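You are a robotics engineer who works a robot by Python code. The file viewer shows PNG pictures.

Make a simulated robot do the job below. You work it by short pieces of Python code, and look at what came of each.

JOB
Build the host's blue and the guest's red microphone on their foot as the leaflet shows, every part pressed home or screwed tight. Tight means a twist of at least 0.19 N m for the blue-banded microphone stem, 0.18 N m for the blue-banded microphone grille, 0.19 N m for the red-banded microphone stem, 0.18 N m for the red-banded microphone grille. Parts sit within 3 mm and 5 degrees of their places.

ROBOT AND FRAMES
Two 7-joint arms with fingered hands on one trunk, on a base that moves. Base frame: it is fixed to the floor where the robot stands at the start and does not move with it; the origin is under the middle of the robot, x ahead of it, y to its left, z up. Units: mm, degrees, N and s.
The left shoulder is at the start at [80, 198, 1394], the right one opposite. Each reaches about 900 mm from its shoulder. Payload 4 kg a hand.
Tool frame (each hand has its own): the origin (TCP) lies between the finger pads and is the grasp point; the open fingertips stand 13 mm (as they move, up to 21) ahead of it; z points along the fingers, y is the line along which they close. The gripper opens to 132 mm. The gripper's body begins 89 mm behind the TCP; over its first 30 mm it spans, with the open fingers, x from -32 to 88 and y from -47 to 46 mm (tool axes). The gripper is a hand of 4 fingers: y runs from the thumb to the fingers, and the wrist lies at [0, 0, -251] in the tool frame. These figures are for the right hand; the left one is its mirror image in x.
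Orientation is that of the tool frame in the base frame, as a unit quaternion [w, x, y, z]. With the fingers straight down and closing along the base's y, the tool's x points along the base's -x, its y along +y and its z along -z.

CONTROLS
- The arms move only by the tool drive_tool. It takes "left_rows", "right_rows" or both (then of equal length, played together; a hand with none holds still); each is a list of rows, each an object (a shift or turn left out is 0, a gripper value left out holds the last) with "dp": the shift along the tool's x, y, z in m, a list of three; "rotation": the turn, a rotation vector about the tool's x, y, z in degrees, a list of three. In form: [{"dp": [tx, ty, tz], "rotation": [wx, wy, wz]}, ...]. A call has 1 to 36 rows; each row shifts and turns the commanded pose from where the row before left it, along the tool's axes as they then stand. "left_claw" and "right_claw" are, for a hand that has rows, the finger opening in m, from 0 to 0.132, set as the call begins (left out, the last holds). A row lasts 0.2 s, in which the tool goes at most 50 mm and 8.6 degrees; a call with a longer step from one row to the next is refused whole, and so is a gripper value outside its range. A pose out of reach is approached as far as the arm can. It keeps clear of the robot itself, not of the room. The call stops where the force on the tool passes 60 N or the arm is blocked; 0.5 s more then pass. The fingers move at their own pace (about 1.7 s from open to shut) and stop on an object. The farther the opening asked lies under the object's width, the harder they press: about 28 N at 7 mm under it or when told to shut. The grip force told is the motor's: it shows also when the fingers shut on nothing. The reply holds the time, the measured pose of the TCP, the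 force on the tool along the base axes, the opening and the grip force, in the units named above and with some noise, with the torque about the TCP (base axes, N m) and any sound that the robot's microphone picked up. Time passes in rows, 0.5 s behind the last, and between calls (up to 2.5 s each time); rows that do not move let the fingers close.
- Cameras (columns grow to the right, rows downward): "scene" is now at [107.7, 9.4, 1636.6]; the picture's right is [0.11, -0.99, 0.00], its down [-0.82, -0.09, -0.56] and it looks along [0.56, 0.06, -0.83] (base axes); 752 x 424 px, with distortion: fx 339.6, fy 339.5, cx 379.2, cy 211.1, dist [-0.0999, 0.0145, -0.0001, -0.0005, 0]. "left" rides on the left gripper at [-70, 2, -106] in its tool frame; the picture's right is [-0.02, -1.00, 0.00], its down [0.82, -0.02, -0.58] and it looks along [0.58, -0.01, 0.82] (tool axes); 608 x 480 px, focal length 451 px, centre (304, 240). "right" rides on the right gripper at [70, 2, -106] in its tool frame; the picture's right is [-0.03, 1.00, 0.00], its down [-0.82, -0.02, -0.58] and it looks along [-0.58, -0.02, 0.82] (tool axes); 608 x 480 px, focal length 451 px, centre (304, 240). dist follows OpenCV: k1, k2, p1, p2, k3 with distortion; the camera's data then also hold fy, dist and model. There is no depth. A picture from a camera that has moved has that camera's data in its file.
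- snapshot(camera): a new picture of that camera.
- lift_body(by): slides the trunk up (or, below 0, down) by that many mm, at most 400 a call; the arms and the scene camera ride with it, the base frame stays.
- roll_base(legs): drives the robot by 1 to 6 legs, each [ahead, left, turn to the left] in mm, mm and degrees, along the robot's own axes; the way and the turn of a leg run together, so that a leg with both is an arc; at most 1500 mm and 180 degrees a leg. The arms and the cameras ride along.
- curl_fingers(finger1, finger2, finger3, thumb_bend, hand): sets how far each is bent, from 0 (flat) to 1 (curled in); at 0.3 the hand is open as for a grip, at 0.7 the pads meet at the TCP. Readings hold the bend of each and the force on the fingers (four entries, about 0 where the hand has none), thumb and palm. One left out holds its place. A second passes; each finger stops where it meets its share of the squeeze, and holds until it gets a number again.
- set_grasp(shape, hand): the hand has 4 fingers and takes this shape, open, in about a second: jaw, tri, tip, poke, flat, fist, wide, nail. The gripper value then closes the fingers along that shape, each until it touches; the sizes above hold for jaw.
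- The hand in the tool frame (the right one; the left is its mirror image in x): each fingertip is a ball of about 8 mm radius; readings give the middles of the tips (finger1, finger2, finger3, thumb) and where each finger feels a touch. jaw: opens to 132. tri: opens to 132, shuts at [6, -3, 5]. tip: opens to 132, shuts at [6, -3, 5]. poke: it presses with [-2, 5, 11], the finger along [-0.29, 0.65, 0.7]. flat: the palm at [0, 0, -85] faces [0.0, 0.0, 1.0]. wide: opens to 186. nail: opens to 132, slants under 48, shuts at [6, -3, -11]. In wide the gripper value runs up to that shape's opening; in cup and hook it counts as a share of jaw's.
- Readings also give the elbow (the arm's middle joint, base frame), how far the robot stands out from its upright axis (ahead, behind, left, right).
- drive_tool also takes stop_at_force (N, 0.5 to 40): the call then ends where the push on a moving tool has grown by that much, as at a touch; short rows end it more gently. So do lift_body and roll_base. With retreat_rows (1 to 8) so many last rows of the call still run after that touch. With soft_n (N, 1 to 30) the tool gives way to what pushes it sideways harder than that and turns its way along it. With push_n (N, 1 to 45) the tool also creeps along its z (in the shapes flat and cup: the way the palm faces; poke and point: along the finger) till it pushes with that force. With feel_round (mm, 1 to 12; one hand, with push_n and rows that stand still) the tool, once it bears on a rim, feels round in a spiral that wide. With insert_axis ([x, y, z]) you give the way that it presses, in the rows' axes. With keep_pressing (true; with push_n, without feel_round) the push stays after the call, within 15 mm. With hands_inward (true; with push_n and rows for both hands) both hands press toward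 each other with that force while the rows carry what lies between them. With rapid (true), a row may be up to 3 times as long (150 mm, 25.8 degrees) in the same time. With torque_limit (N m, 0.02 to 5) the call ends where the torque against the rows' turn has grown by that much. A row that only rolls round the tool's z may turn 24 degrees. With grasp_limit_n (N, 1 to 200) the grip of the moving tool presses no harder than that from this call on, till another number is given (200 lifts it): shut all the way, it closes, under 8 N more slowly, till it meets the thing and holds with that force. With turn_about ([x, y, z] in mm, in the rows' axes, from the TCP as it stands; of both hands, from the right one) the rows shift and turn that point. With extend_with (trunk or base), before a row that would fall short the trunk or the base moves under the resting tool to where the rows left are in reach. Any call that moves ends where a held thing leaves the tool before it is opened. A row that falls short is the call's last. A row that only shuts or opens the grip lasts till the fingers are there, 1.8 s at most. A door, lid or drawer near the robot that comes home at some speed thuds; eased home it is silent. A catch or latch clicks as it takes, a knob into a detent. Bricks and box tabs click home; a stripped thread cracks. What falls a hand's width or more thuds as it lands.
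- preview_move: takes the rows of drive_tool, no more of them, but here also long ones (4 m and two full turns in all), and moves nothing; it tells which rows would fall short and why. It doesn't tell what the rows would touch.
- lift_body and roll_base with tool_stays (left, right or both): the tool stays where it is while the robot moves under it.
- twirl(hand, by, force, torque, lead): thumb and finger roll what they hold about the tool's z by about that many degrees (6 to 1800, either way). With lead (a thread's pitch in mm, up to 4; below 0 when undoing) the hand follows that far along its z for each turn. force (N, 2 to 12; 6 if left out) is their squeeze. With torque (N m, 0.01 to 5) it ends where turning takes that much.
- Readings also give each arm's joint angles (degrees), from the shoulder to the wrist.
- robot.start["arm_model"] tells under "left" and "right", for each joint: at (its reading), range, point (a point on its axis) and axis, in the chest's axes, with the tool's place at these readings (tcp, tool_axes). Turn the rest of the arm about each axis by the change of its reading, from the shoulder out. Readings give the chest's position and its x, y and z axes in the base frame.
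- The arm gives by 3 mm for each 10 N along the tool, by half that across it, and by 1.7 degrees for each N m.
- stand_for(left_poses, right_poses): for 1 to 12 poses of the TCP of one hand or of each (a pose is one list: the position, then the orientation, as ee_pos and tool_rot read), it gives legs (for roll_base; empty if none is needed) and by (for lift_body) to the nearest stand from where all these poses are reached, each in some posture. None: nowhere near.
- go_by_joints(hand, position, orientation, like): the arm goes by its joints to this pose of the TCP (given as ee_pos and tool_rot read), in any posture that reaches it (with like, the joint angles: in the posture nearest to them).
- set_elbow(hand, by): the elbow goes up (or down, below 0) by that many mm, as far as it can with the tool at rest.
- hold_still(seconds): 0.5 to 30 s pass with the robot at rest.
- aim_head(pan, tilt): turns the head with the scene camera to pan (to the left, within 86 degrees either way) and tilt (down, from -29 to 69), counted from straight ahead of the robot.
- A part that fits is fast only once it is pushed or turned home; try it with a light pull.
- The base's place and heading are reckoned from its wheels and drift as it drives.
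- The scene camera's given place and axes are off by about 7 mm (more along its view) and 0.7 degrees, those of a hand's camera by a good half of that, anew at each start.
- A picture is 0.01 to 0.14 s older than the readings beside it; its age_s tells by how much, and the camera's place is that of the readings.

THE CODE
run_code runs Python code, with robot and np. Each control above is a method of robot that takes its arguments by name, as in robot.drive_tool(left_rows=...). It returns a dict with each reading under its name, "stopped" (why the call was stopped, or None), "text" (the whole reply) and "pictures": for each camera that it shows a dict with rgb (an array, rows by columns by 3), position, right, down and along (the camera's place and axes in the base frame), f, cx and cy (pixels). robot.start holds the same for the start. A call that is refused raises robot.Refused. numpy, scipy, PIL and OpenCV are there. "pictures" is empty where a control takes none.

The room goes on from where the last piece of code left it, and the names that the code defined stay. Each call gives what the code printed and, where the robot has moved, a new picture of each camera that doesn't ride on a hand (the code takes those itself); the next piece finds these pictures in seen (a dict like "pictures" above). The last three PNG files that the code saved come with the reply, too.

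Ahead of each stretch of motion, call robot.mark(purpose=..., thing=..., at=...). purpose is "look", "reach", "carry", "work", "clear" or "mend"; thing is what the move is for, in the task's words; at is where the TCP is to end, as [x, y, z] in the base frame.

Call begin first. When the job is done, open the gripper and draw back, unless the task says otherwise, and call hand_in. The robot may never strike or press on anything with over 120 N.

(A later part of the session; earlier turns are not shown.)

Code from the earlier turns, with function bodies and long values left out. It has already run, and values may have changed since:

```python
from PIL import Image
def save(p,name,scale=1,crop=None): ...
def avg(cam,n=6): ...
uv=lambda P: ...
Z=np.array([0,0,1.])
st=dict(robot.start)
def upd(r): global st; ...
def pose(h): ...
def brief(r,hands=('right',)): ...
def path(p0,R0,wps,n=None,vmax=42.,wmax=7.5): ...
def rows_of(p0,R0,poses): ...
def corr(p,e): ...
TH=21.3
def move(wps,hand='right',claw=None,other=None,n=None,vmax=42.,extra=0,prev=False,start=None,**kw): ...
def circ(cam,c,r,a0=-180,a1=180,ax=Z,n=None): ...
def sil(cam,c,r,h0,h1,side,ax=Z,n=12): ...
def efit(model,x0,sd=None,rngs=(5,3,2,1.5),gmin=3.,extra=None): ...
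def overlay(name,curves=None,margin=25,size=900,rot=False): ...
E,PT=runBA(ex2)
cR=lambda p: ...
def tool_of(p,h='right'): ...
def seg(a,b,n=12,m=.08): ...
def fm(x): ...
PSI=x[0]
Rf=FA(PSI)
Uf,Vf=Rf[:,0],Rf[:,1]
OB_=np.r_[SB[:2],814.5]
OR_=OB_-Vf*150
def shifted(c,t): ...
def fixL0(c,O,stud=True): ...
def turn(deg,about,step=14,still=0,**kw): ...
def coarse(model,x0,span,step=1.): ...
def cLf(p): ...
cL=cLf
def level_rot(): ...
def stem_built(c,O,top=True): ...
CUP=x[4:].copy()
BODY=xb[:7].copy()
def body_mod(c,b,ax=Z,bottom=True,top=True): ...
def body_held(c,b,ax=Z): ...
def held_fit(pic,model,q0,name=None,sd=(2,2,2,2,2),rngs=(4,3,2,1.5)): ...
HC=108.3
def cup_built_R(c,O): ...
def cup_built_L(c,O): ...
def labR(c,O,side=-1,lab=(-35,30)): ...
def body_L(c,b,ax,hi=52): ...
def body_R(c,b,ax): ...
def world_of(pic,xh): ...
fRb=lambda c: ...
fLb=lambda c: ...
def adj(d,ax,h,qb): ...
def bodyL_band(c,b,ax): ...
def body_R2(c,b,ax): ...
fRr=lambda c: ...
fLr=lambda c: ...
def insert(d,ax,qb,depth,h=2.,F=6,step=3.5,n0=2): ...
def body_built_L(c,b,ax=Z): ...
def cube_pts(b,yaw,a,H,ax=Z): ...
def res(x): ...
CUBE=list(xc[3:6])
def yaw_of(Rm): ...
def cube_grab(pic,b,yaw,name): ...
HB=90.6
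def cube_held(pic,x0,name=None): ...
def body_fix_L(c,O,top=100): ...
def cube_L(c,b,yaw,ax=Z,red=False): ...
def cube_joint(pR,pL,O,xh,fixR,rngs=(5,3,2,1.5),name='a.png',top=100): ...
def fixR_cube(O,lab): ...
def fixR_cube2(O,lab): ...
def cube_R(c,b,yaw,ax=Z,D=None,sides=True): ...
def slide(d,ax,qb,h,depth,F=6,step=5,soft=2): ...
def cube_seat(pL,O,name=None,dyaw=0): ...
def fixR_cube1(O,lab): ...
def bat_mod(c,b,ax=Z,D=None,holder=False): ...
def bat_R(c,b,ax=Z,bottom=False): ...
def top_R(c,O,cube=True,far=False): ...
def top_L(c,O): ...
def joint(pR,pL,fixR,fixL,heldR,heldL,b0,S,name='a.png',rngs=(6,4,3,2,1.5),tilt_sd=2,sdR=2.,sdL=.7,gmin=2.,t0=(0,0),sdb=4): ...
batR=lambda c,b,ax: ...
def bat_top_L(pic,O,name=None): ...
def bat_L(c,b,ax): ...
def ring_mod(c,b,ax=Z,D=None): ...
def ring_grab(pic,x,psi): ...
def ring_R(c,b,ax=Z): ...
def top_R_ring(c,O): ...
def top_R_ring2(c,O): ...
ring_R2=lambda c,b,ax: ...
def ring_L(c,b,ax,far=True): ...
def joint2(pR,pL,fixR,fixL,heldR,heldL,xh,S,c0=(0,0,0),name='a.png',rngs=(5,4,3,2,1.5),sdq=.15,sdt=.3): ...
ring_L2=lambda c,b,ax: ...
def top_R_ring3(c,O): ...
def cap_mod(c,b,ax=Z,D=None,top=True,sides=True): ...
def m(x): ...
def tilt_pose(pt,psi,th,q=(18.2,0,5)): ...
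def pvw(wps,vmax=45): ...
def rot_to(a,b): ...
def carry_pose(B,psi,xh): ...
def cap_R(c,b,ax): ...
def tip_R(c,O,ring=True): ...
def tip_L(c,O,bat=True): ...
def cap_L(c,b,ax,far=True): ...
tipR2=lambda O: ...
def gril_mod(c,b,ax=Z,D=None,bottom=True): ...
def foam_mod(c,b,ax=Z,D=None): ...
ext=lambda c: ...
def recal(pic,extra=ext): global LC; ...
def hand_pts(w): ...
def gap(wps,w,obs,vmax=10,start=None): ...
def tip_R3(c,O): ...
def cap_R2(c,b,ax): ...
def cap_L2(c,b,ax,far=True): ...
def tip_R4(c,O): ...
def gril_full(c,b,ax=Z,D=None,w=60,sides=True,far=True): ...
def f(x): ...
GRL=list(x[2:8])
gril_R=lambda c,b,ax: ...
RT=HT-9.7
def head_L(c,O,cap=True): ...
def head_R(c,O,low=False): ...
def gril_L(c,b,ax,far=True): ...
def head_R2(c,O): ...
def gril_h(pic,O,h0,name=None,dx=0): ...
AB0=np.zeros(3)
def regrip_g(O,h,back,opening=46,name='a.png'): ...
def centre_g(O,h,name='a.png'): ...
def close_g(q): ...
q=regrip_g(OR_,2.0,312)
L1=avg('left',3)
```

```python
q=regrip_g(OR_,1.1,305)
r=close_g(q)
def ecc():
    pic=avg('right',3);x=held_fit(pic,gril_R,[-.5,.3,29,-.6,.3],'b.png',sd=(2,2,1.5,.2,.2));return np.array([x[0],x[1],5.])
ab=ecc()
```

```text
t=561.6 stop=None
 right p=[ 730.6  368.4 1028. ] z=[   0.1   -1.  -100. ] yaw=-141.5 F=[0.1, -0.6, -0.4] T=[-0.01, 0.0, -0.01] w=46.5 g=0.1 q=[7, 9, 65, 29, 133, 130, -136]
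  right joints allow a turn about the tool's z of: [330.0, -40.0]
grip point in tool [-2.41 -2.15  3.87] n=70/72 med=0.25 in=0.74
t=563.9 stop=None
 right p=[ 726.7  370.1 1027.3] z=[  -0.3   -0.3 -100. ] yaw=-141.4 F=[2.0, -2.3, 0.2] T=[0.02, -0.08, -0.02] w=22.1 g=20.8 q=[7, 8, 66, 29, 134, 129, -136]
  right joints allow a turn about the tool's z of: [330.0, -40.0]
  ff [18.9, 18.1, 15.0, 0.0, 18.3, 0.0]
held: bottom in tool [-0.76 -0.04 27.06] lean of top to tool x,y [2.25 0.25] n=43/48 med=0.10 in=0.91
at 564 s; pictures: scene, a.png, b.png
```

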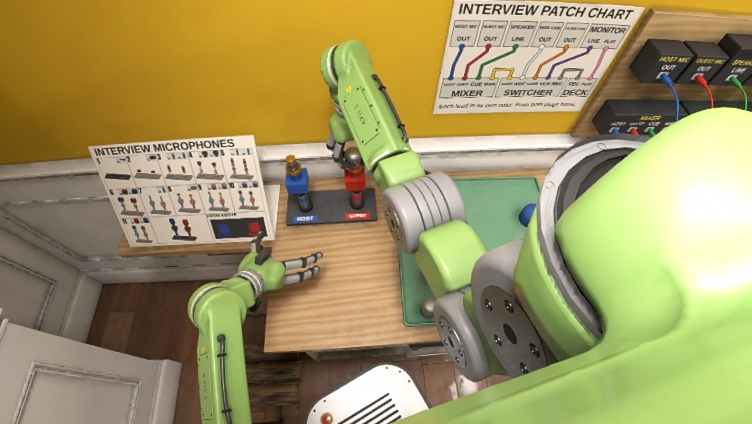

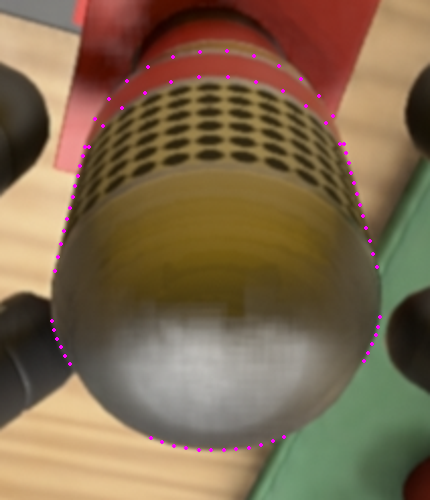

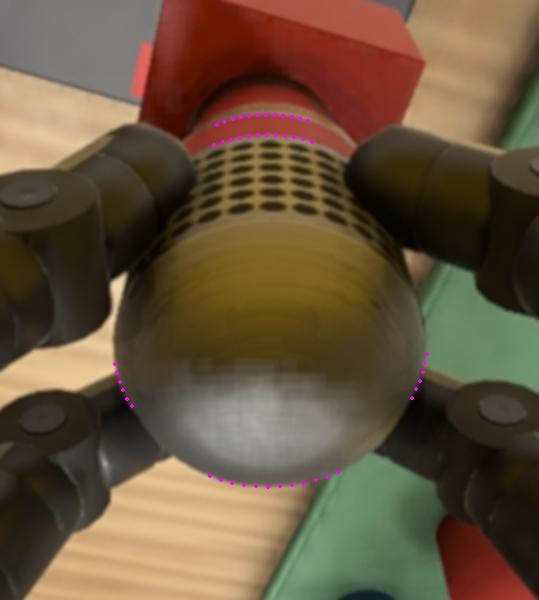

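```python
r=turn(300,AB0,step=10,push_n=2.5,torque_limit=.12,soft_n=1.2)
L1=avg('left',3);h=gril_h(L1,OR_,.3,'a.png');cube_seat(L1,OR_)
```

```text
t=570.4 stop=None
 right p=[ 729.3  369.8 1025.8] z=[  -0.3   -0.  -100. ] yaw=-81.6 F=[-0.7, -2.4, 2.0] T=[-0.04, 0.03, 0.03] w=22.2 g=28.3 q=[7, 27, 14, 76, 111, 158, 142]
  right joints allow a turn about the tool's z of: [30.0, -340.0]
  axial torque 0.030 axis at [ 729.3  369.8 1025.8] [26.5, 28.1, 28.0, 0.2, 30.2, 0.1]
grille over ring 0.30 side 0.28 [-0.   -0.93  0.19] n=72/72 med=0.12 in=0.93
cube bottom 108.75 yaw 0.12 [-0.24 -0.33  0.64  0.8 ] n=225/230 med=0.16 in=0.99
at 570 s; pictures: scene, a.png
```

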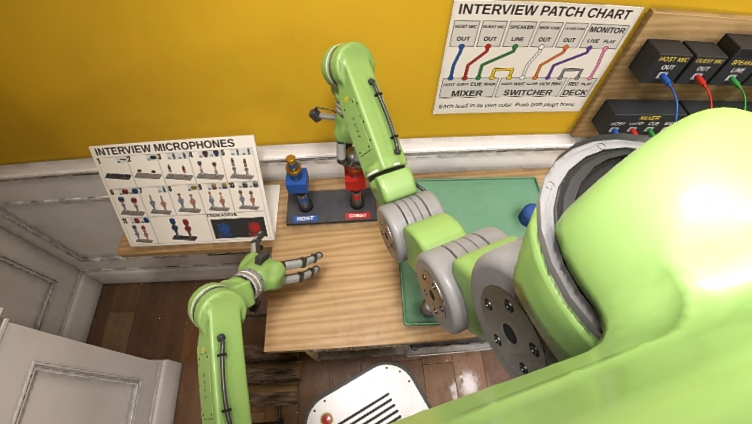

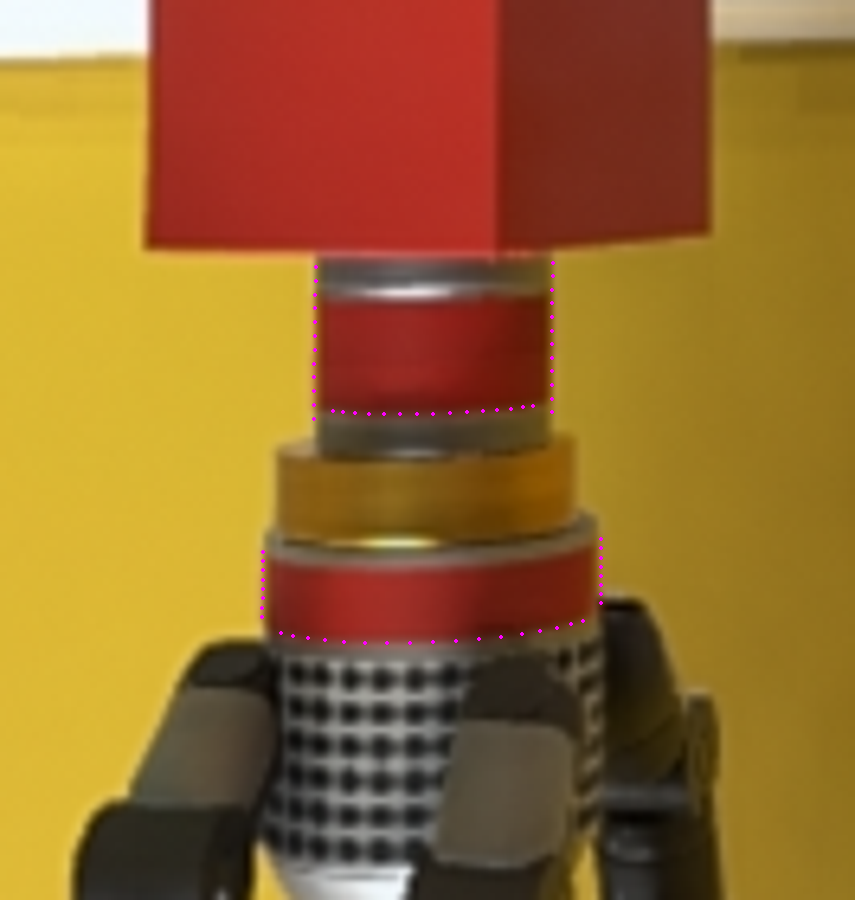

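```python
q=regrip_g(OR_,.3,300)
r=close_g(q)
y0=yaw_of(pose('right')[1])
r=turn(216,AB0,step=6,push_n=2.5,torque_limit=.11,soft_n=1.2)
print('turned',(y0-yaw_of(pose('right')[1]))%360)
L1=avg('left',3);h=gril_h(L1,OR_,0,'a.png');cube_seat(L1,OR_)
```

```text
t=576.9 stop=None
 right p=[ 729.5  369.1 1024.2] z=[  -0.4    0.1 -100. ] yaw=-141.7 F=[-0.1, -0.1, -0.1] T=[0.01, 0.0, -0.03] w=46.1 g=0.1 q=[7, 9, 62, 33, 133, 130, -137]
  right joints allow a turn about the tool's z of: [330.0, -40.0]
grip point in tool [-1.44 -1.23  1.55] n=70/72 med=0.31 in=0.77
t=579.1 stop=None
 right p=[ 726.7  369.8 1026.9] z=[  -0.4    0.1 -100. ] yaw=-141.6 F=[-1.4, -0.6, 0.7] T=[-0.03, 0.02, 0.03] w=21.7 g=19.0 q=[7, 9, 62, 33, 132, 131, -137]
  right joints allow a turn about the tool's z of: [330.0, -40.0]
  ff [17.6, 18.4, 15.2, 0.1, 18.0, 0.0]
t=586.2 stop=stopped in row 32 (right hand): the torque grew by the amount asked; the commanded pose is now the measured one
 right p=[ 729.3  370.8 1025.2] z=[   0.1   -0.4 -100. ] yaw=30.9 F=[0.3, -0.8, -0.1] T=[0.03, -0.06, -0.05] w=21.8 g=27.9 q=[7, 19, 32, 63, 118, 149, 37]
  right joints allow a turn about the tool's z of: [140.0, -230.0] | stopped in row 32 (right hand): the torque grew by the amount asked; the commanded pose is now the measured one
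  axial torque -0.050 axis at [ 729.3  370.8 1025.2] [27.3, 30.2, 25.8, 0.1, 30.4, 0.1]
turned 187.57708705446532
grille over ring -0.17 side 0.15 [-0.03 -0.37 -0.13] n=72/72 med=0.10 in=1.00
cube bottom 108.68 yaw -1.91 [ 0.1  -0.16  0.43  0.66] n=227/230 med=0.18 in=0.97
at 586 s; pictures: scene, a.png
```

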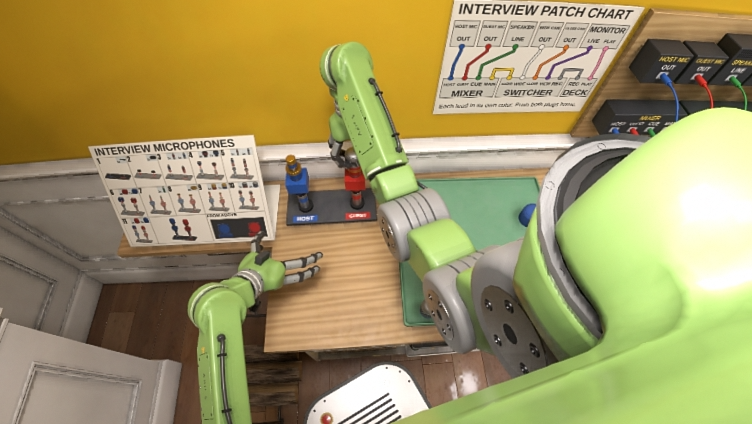

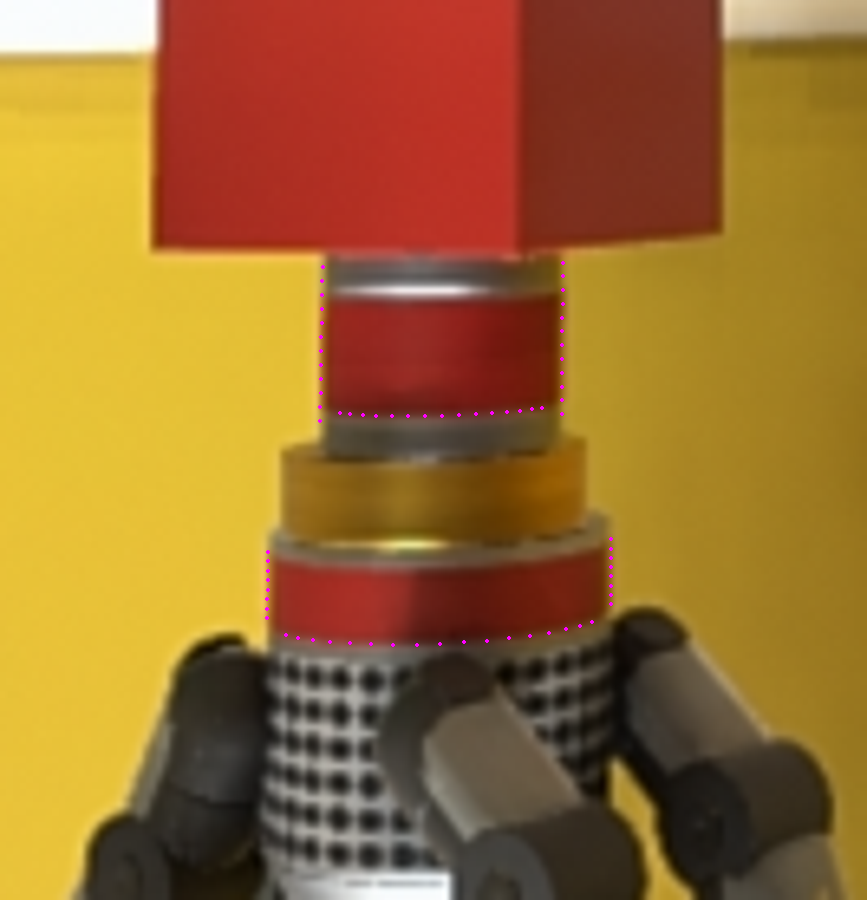

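```python
def tq(n=6):
    T=[];
    for i in range(n):
        r=robot.snapshot(camera='left');T.append(r['right_wrist_torque'][2]) if 'right_wrist_torque' in r else None
    return np.mean(T) if T else None
print(tq())
r=turn(7.5,AB0,step=1.5,still=1,push_n=2.5)
print(tq())
L1=avg('left',3);cube_seat(L1,OR_,'a.png',dyaw=-2)
```

```text
None
t=587.9 stop=None
 right p=[ 729.5  370.8 1025.2] z=[  -0.1   -0.6 -100. ] yaw=23.4 F=[-0.6, -1.5, 2.0] T=[0.02, -0.06, 0.05] w=21.8 g=28.2 q=[7, 20, 30, 64, 118, 150, 44]
  right joints allow a turn about the tool's z of: [140.0, -240.0]
  axial torque 0.050 axis at [ 729.5  370.8 1025.2] [28.3, 29.4, 27.8, 0.1, 31.5, 0.0]
None
cube bottom 108.73 yaw -3.55 [-0.06 -0.31  0.54  0.71] n=227/230 med=0.16 in=0.98
at 588 s; pictures: scene, a.png
```

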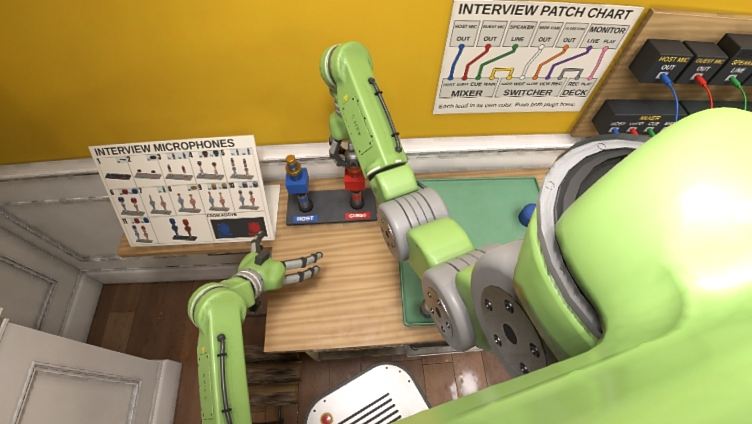

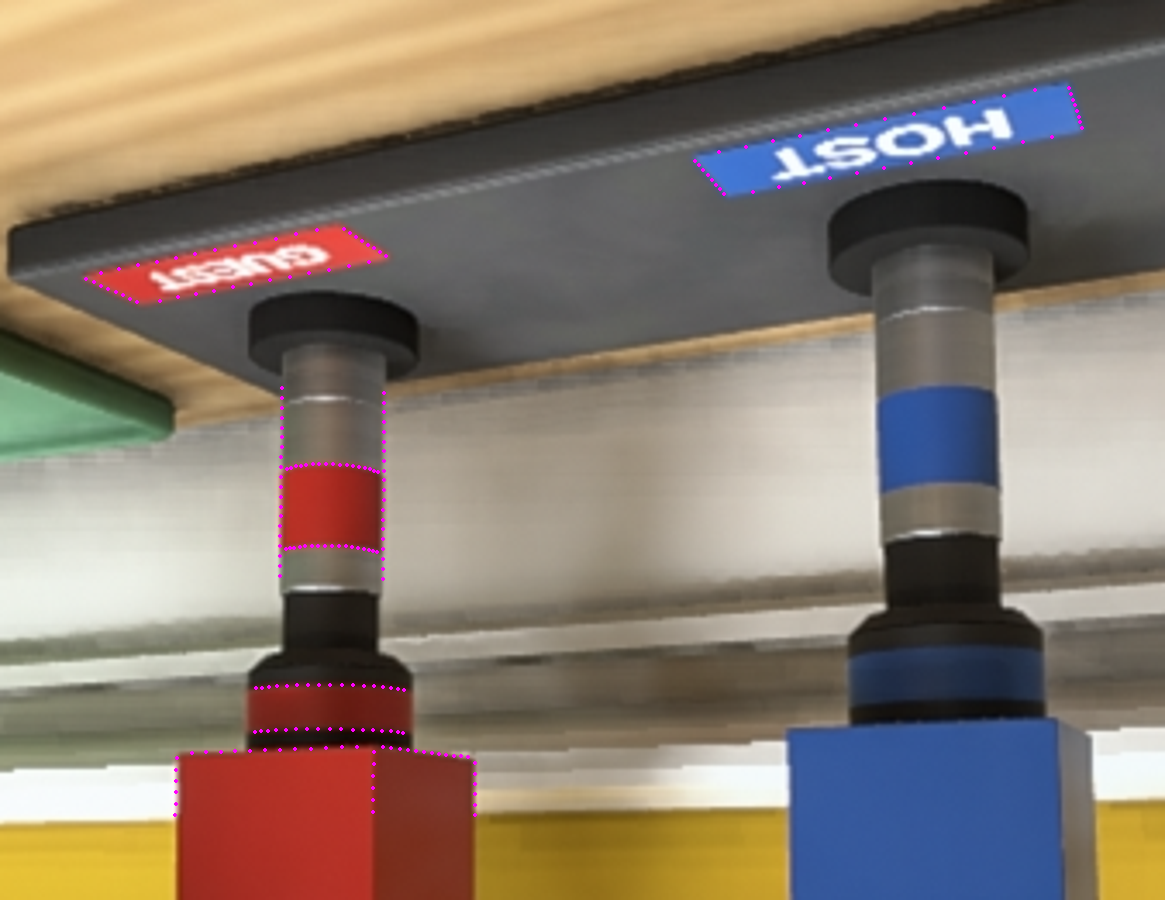

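```python
def cube_seat(pL,O,name=None,dyaw=0):
    c0=cLf(pL)
    def m(x):
        c=shifted(c0,x[2:5]);a,H,r=CUBE;P=cube_pts(O+Z*x[0]+Vf*x[5],PSI+x[1],a,H)
        return fixL0(c,O,False)+stem_built(c,O)+cup_built_L(c,O)[:2]+[(c,seg(P(-1,-1,0),P(-1,1,0))),(c,seg(P(-1,1,0),P(1,1,0))),(c,seg(P(-1,-1,0),P(-1,-1,.4),6)),(c,seg(P(-1,1,0),P(-1,1,.4),6)),(c,seg(P(1,1,0),P(1,1,.4),6))]
    x=coarse(lambda y:m([108.8,y[0],0,0,0,0])[-3:],[dyaw],(8,))
    x=efit(m,[HC,x[0],0,0,0,0],sd=[3,3,.7,.7,.7,.5],rngs=(3,2,1.5),gmin=2);print('cube bottom %.2f yaw %.2f'%(x[0],x[1]),x[2:],efit.q)
    if name: overlay(name)
    return x[1]
cy=-3.5
for i in range(2):
    r=turn(6,AB0,step=1.5,still=1,push_n=2.5)
    cy=cube_seat(avg('left',2),OR_,dyaw=cy)
    if r['right_wrist_torque'][2]>.24: break
```

```text
t=589.4 stop=None
 right p=[ 729.5  370.7 1025.2] z=[   0.3   -0.4 -100. ] yaw=17.5 F=[0.0, -1.4, 2.4] T=[0.04, 0.0, 0.04] w=21.8 g=28.2 q=[7, 20, 29, 64, 117, 151, 49]
  right joints allow a turn about the tool's z of: [130.0, -240.0]
  axial torque 0.040 axis at [ 729.5  370.7 1025.2] [28.8, 30.1, 28.2, 0.0, 31.8, 0.0]
cube bottom 108.76 yaw -5.90 [-0.08 -0.23  0.55  0.63] n=226/230 med=0.17 in=0.96
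t=591.0 stop=None
 right p=[ 729.3  370.6 1025.2] z=[   0.7   -0.5 -100. ] yaw=11.5 F=[-0.6, -0.7, -0.4] T=[0.01, 0.01, 0.05] w=21.9 g=28.4 q=[7, 21, 28, 66, 117, 151, 55]
  right joints allow a turn about the tool's z of: [120.0, -250.0]
  axial torque 0.050 axis at [ 729.3  370.6 1025.2] [29.5, 30.6, 28.4, 0.1, 32.3, 0.1]
cube bottom 108.72 yaw -7.90 [-0.06 -0.2   0.43  0.64] n=228/230 med=0.18 in=0.97
at 591 s; pictures: scene
```

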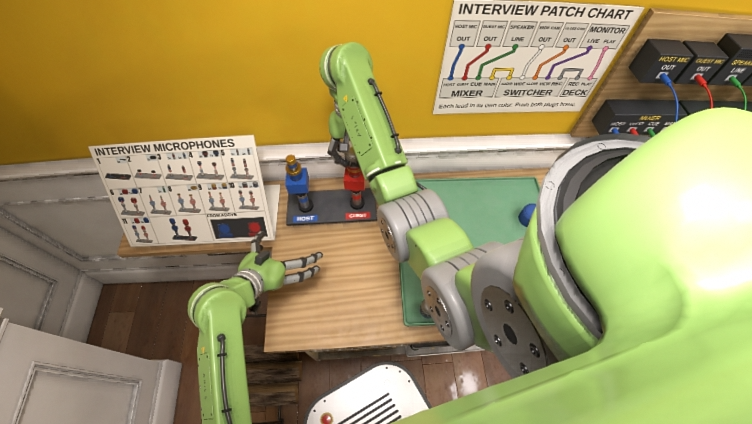

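```python
def side_R(al,p):
    a,p=np.radians(TH+al),np.radians(p)
    z=np.array([np.cos(a)*np.cos(p),np.sin(a)*np.cos(p),-np.sin(p)]);x=np.array([np.cos(a)*np.sin(p),np.sin(a)*np.sin(p),np.cos(p)])
    return np.c_[x,np.cross(z,x),z]
HG=160.5
def side_pose(O,al,p,back=0,q=(18,0,5)):
    Rm=side_R(al,p);a=np.radians(TH+al)
    return O+Z*HG-Rm@np.array(q,float)-back*np.array([np.cos(a),np.sin(a),0]),Rm
def pvl(wps,vmax=40):
    p0,R0_=pose('left');return robot.preview_move(left_rows=rows_of(p0,R0_,path(p0,R0_,wps,vmax=vmax)))['text'].split('\n')[0][:300]
print(uv(pose('left')[0]),pose('left')[1],st['left_elbow'],uv(np.array(st['right_elbow'])))
for p in(5,12,20):
    print(p,pvl([side_pose(OR_,-12,p+5,130),side_pose(OR_,-8.7,p,70),side_pose(OR_,-8.7,p),side_pose(OR_,-.8,p)]))
    print(p,'blue',pvl([side_pose(OB_,-.8,p,130),side_pose(OB_,-.8,p)]))
print([j for j in robot.start['arm_model']['left']['range']])
```

```text
[620.37 249.39 931.1 ] [[ 0.66 -0.06  0.75]
 [-0.06 -1.   -0.03]
 [ 0.75 -0.02 -0.66]] [27.1, 314.3, 1090.1] [ 532.42   -7.84 1185.5 ]
5 every row is in reach
5 blue every row is in reach
12 every row is in reach
12 blue every row is in reach
20 every row is in reach
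20 blue every row is in reach
[[-107.0, 107.0], [-66.0, 124.0], [-26.0, 95.0], [2.0, 147.0], [-164.0, 164.0], [-164.0, 164.0], [-172.0, 172.0]]
at 591 s; pictures: scene
```

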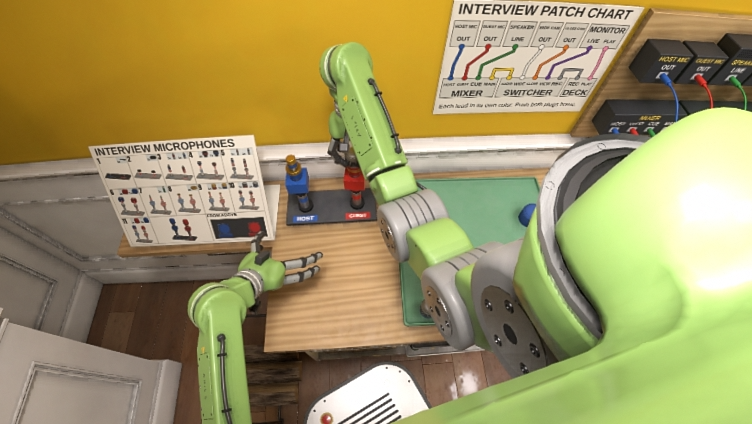

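```python
def gol(wps,**kw):
    t=pvl(wps,kw.get('vmax',42.));assert t.startswith('every row'),t
    return move(wps,hand='left',**kw)
PT=12
wps=[side_pose(OR_,-12,PT+6,135),side_pose(OR_,-8.7,PT,70)]
robot.mark(purpose='reach',thing='red microphone body',at=list(wps[-1][0]))
r=gol(wps,claw=72,extra=2,vmax=30)
brief(r)
L1=avg('left',4);R1=avg('right',3)
Image.fromarray(L1['rgb']).rotate(180).resize((1216,960),Image.LANCZOS).save('a.png');save(R1,'b.png',1.5)
```

```text
t=593.7 stop=None
 left p=[652.8 352.9 959.5] z=[ 95.3  21.7 -21.3] yaw=-167.9 F=[0.0, 0.0, -0.6] T=[0.02, 0.0, 0.01] w=72.3 g=0.0 q=[-51, 11, -12, 82, -72, -20, -5]
  left joints allow a turn about the tool's z of: [170.0, -170.0]
t=593.7 stop=None
 right p=[ 729.6  370.3 1025.5] z=[   0.5   -0.6 -100. ] yaw=11.5 F=[-1.3, -1.2, 1.4] T=[-0.02, 0.01, 0.01] w=21.4 g=22.5 q=[7, 20, 28, 66, 117, 151, 55]
  left joints allow a turn about the tool's z of: [170.0, -170.0]
at 594 s; pictures: scene, a.png, b.png
```

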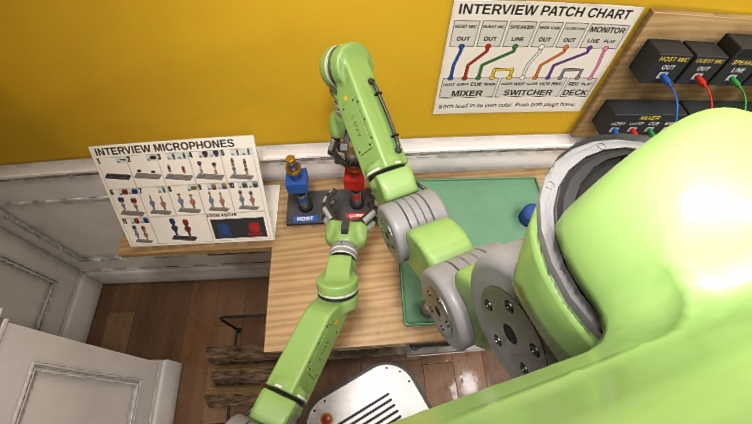

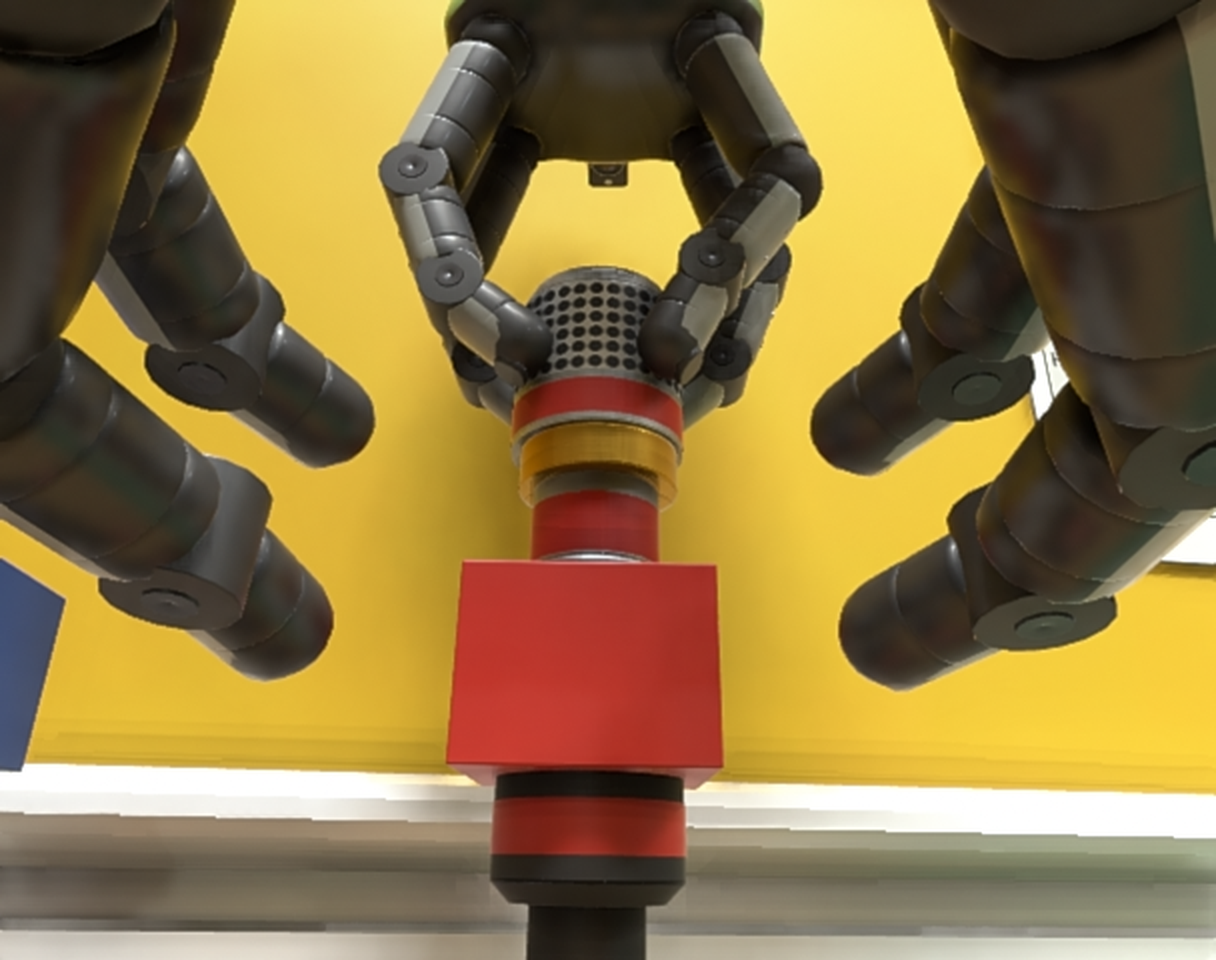

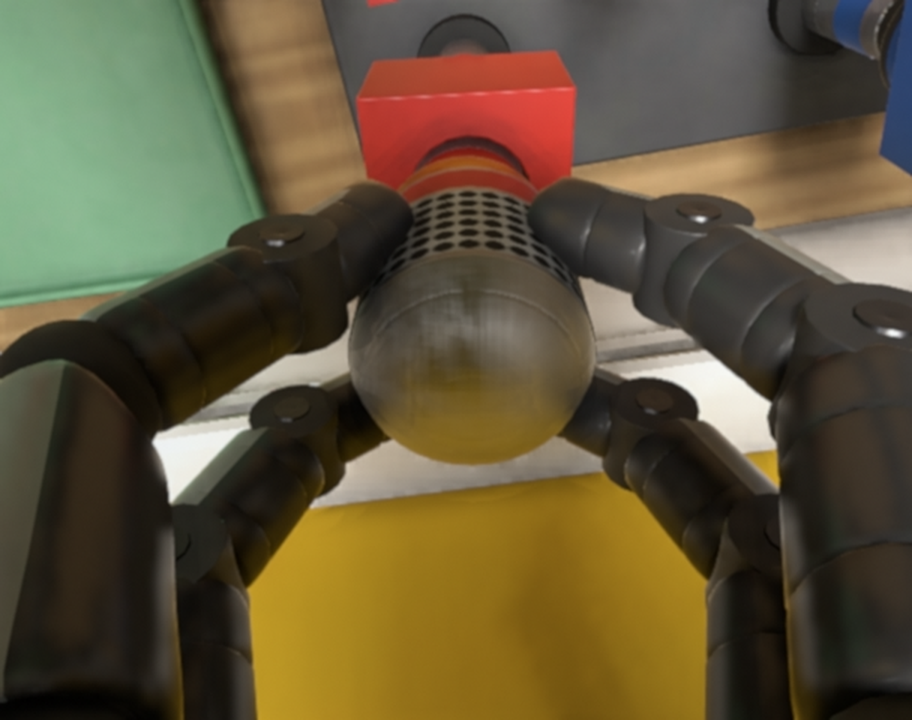

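```python
def side_mod(c,O,yaw,gril=True,cup=True,low=True):
    a,H,r=CUBE;P=cube_pts(O+Z*108.75,PSI+yaw,a,H);b=O+Z*HB;ro=BODY[0]
    o=[(c,seg(P(-1,-1,0),P(-1,1,0))),(c,seg(P(-1,-1,1),P(-1,1,1)))]+[(c,seg(P(-1,j,0),P(-1,j,1))) for j in(1,-1)]
    if cup: o+=cup_built_L(c,O)[:2]+[(c,sil(c,O+Z*69.8,CUP[0],22,34,s)) for s in(1,-1)]
    if low: o+=[(c,circ(c,b+Z*BODY[6],ro,-55,55))]+[(c,sil(c,b,ro,70,77,s,n=8)) for s in(1,-1)]
    if gril: o+=[(c,circ(c,O+Z*(RT-.2+GRL[2]),GRL[0],-50,50))]
    return o
def side_fit(pic,O,yaw,name='a.png',span=(5,5,5),**kw):
    c=cL(pic);tp,tR=tool_of(pic,'left')
    f=lambda x:side_mod(c,x[:3],x[3],**kw)
    x=coarse(f,np.r_[O,yaw],span);x=efit(f,x,sd=[4,4,4,2],rngs=(4,3,2,1.5),gmin=2)
    q=tR.T@(x[:3]+Z*HG-tp);print('seen',Rf.T@(x[:3]-O),'cube yaw',x[3],'grip point in left tool',q,efit.q)
    cur=list(efit.last[0])
    for t in st['left_fingertips']:
        P=tp+tR@np.array(t);dv=P-np.array(c['position']);dv/=np.linalg.norm(dv);e1=np.cross(dv,Z);e1/=np.linalg.norm(e1);e2=np.cross(dv,e1)
        a=np.linspace(0,6.28,30);cur.append((c,P+8*(np.outer(np.cos(a),e1)+np.outer(np.sin(a),e2))))
    overlay(name,cur,size=900);return q,x
q,xs=side_fit(L1,OR_,-7.9)
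```

```text
seen [16.11 -5.47  3.96] cube yaw -9.951403183230106 grip point in left tool [39.57  2.51 88.52] n=56/151 med=0.58 in=0.55
at 594 s; pictures: a.png
```

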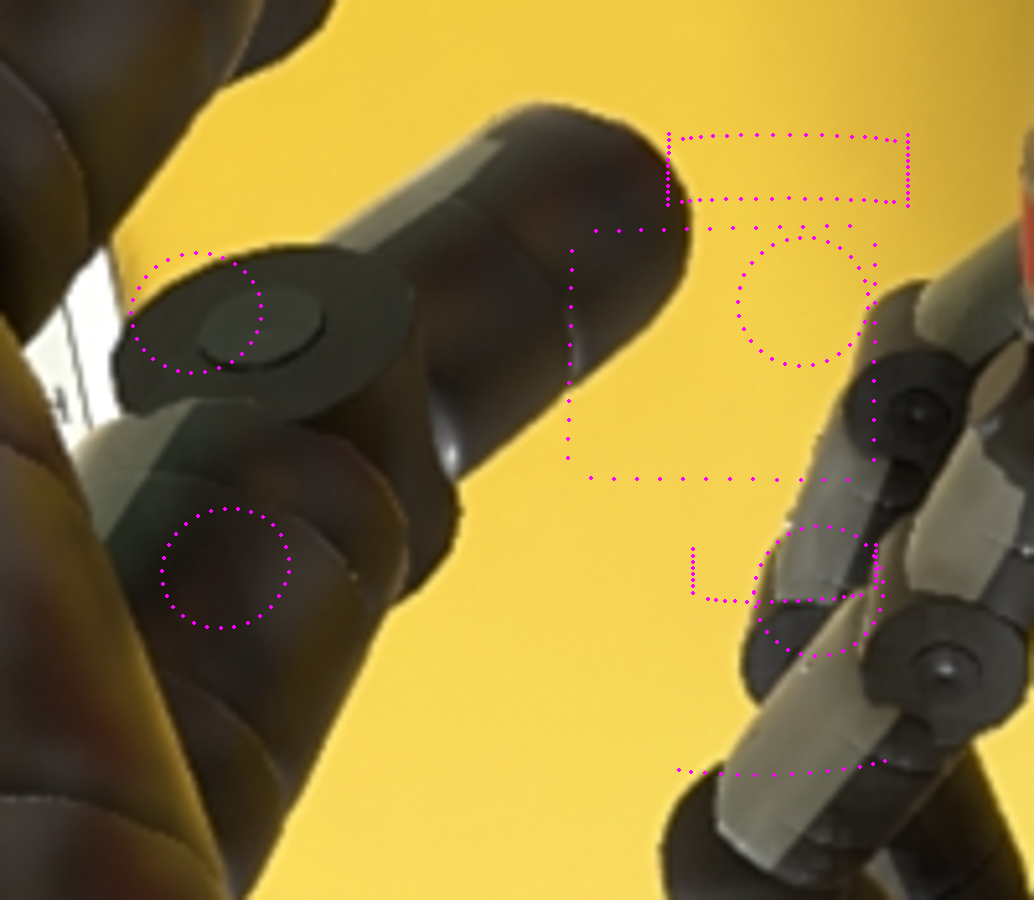

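```python
cLm=lambda p:corr(p,E['left']);print(E['left'],E['right'])
def side_fit(pic,O,yaw,name='a.png',span=(5,5,5),**kw):
    c=cLm(pic);tp,tR=tool_of(pic,'left')
    f=lambda x:side_mod(c,x[:3],x[3],**kw)
    x=coarse(f,np.r_[O,yaw],span);x=efit(f,x,sd=[4,4,4,2],rngs=(4,3,2,1.5),gmin=2)
    q=tR.T@(x[:3]+Z*HG-tp);print('seen',Rf.T@(x[:3]-O),'cube yaw',x[3],'grip point in left tool',q,efit.q)
    cur=list(efit.last[0])
    for t in st['left_fingertips']:
        P=tp+tR@np.array(t);dv=P-np.array(c['position']);dv/=np.linalg.norm(dv);e1=np.cross(dv,Z);e1/=np.linalg.norm(e1);e2=np.cross(dv,e1)
        a=np.linspace(0,6.28,30);cur.append((c,P+8*(np.outer(np.cos(a),e1)+np.outer(np.sin(a),e2))))
    overlay(name,cur,size=900);return q,x
q,xs=side_fit(L1,OR_,-7.9);print(st['left_fingertips'])
```

```text
[-1.67 -5.34 -2.75 -0.21 -0.37  0.52] [-1.72  0.66  3.29 -0.25 -0.24 -0.01]
seen [ 2.81 -0.22  1.62] cube yaw -9.30825099563372 grip point in left tool [34.36 -0.85 75.43] n=151/151 med=0.38 in=0.69
[[-17.5, 44.2, 5.2], [17.9, 44.3, 5.6], [18.6, -44.2, 4.1], [-17.8, -44.1, 6.5]]
at 594 s; pictures: a.png
```

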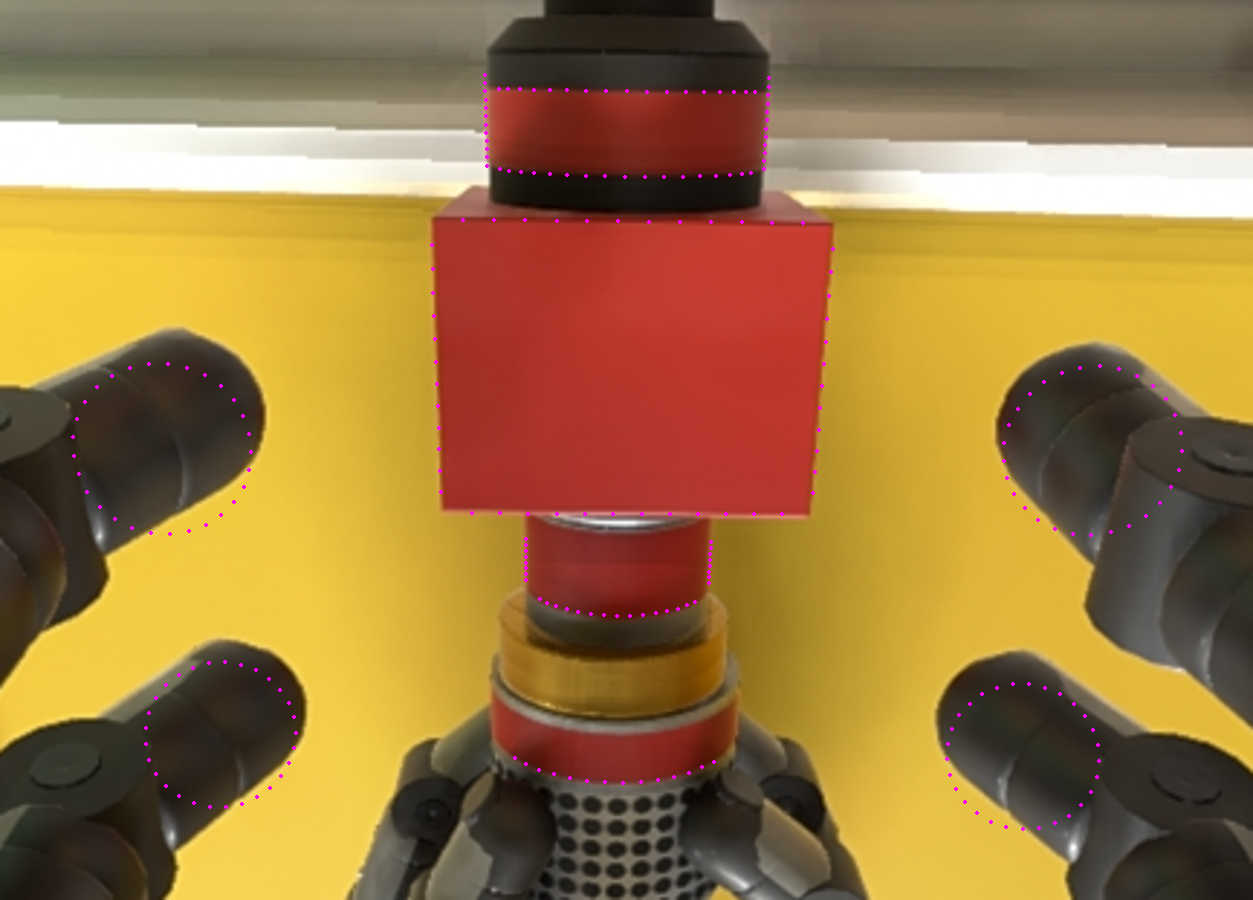

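```python
off=pose('left')[0]-tool_of(L1,'left')[0];print(off)
Oe=OR_+(xs[:3]-OR_)*[1,1,.7]
e=side_pose(Oe+off,-8.9,PT)
robot.mark(purpose='reach',thing='red microphone body',at=list(e[0]))
r=gol([side_pose(Oe+off,-8.9,PT,30),e],extra=2,vmax=16)
L1=avg('left',4);R1=avg('right',3);save(R1,'b.png',1.8)
q,xs=side_fit(L1,OR_,-8.5,cup=False,span=(4,4,4))
```

```text
[-0.66 -0.04  0.65]
t=596.6 stop=None
 left p=[724.7 370.  957.9] z=[ 95.7  20.9 -20.3] yaw=-167.1 F=[0.3, -0.1, 0.0] T=[0.02, 0.03, 0.02] w=72.3 g=0.1 q=[-48, 25, -13, 64, -95, -16, 16]
  left joints allow a turn about the tool's z of: [190.0, -150.0]
seen [ 2.66 -0.02  1.87] cube yaw -9.82116534670199 grip point in left tool [19.6   0.18  5.6 ] n=88/93 med=0.21 in=0.81
at 597 s; pictures: scene, b.png, a.png
```

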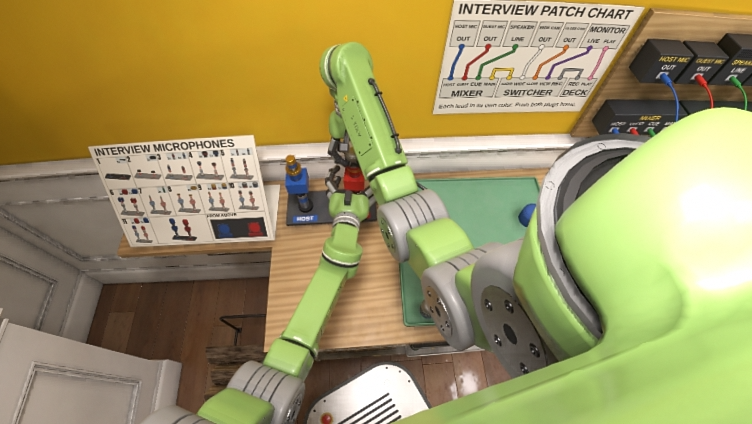

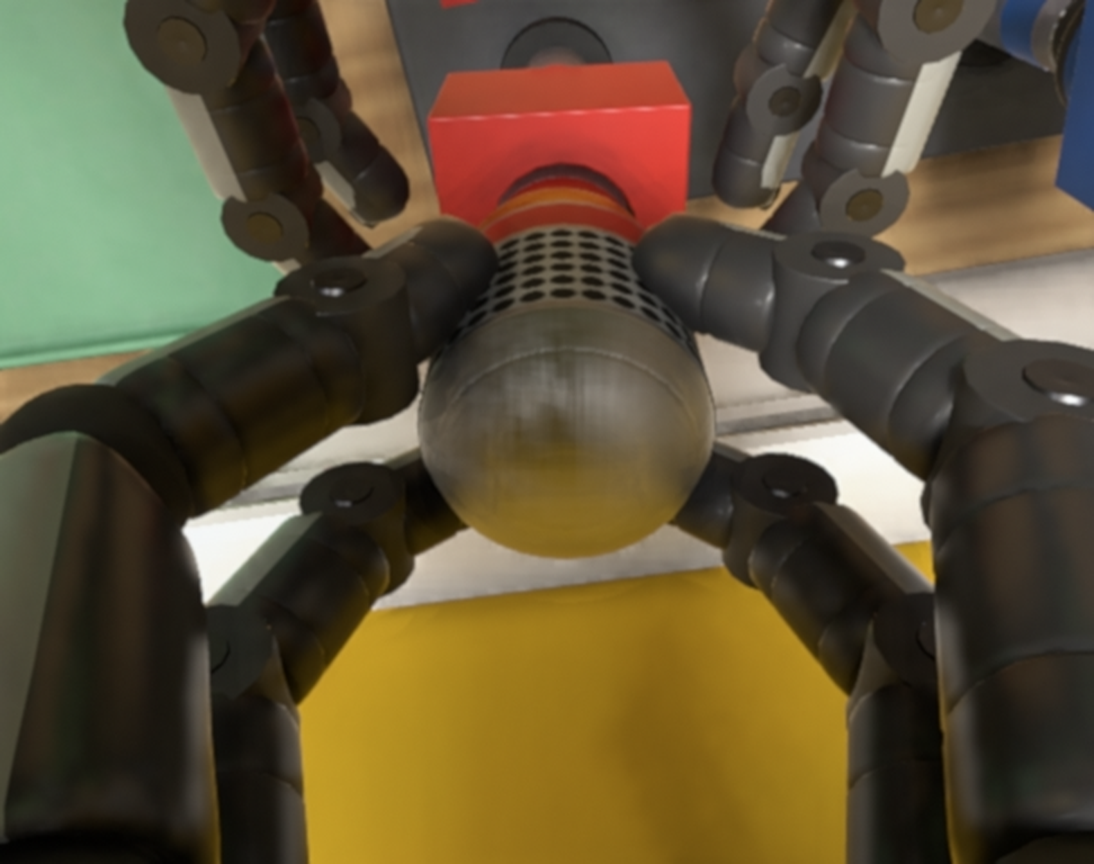

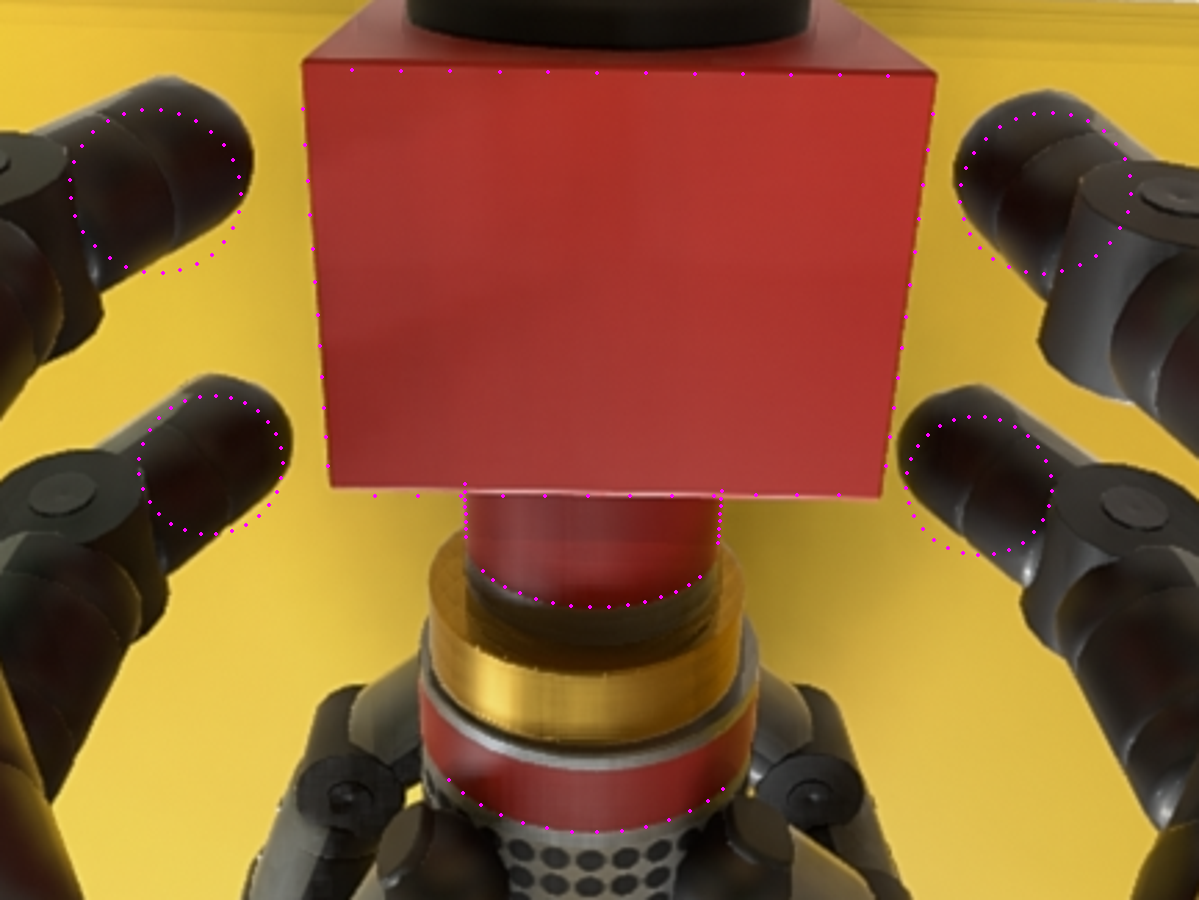

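```python
c=cR(R1)
f=lambda x:gril_full(c,x+Z*(RT-.2),w=20,sides=False)+[(c,seg(*[cube_pts(x+Z*108.75,PSI-8,*CUBE[:2])(-1,j,k) for j in(-1,1)])) for k in(0,1)]+[(c,seg(*[cube_pts(x+Z*108.75,PSI-8,*CUBE[:2])(i,j,1) for i in(-1,-.2)])) for j in(-1,1)]
xo=efit(f,coarse(f,OR_,(3,3,3)),sd=[3,3,2],rngs=(3,2,1.5),gmin=2);cur=list(efit.last[0]);print(Rf.T@(xo-OR_))
tp,tR=tool_of(L1,'left');sh=xo-xs[:3]
for t in st['left_fingertips']:
    for dz,rr in((0,8),):
        P=tp+tR@np.array(t)+sh;dv=P-np.array(c['position']);dv/=np.linalg.norm(dv);e1=np.cross(dv,Z);e1/=np.linalg.norm(e1);e2=np.cross(dv,e1)
        a=np.linspace(0,6.28,30);cur.append((c,P+rr*(np.outer(np.cos(a),e1)+np.outer(np.sin(a),e2))))
overlay('a.png',cur,size=1100)
```

```text
[ 1.57 -0.7  -0.3 ]
at 597 s; pictures: a.png
```

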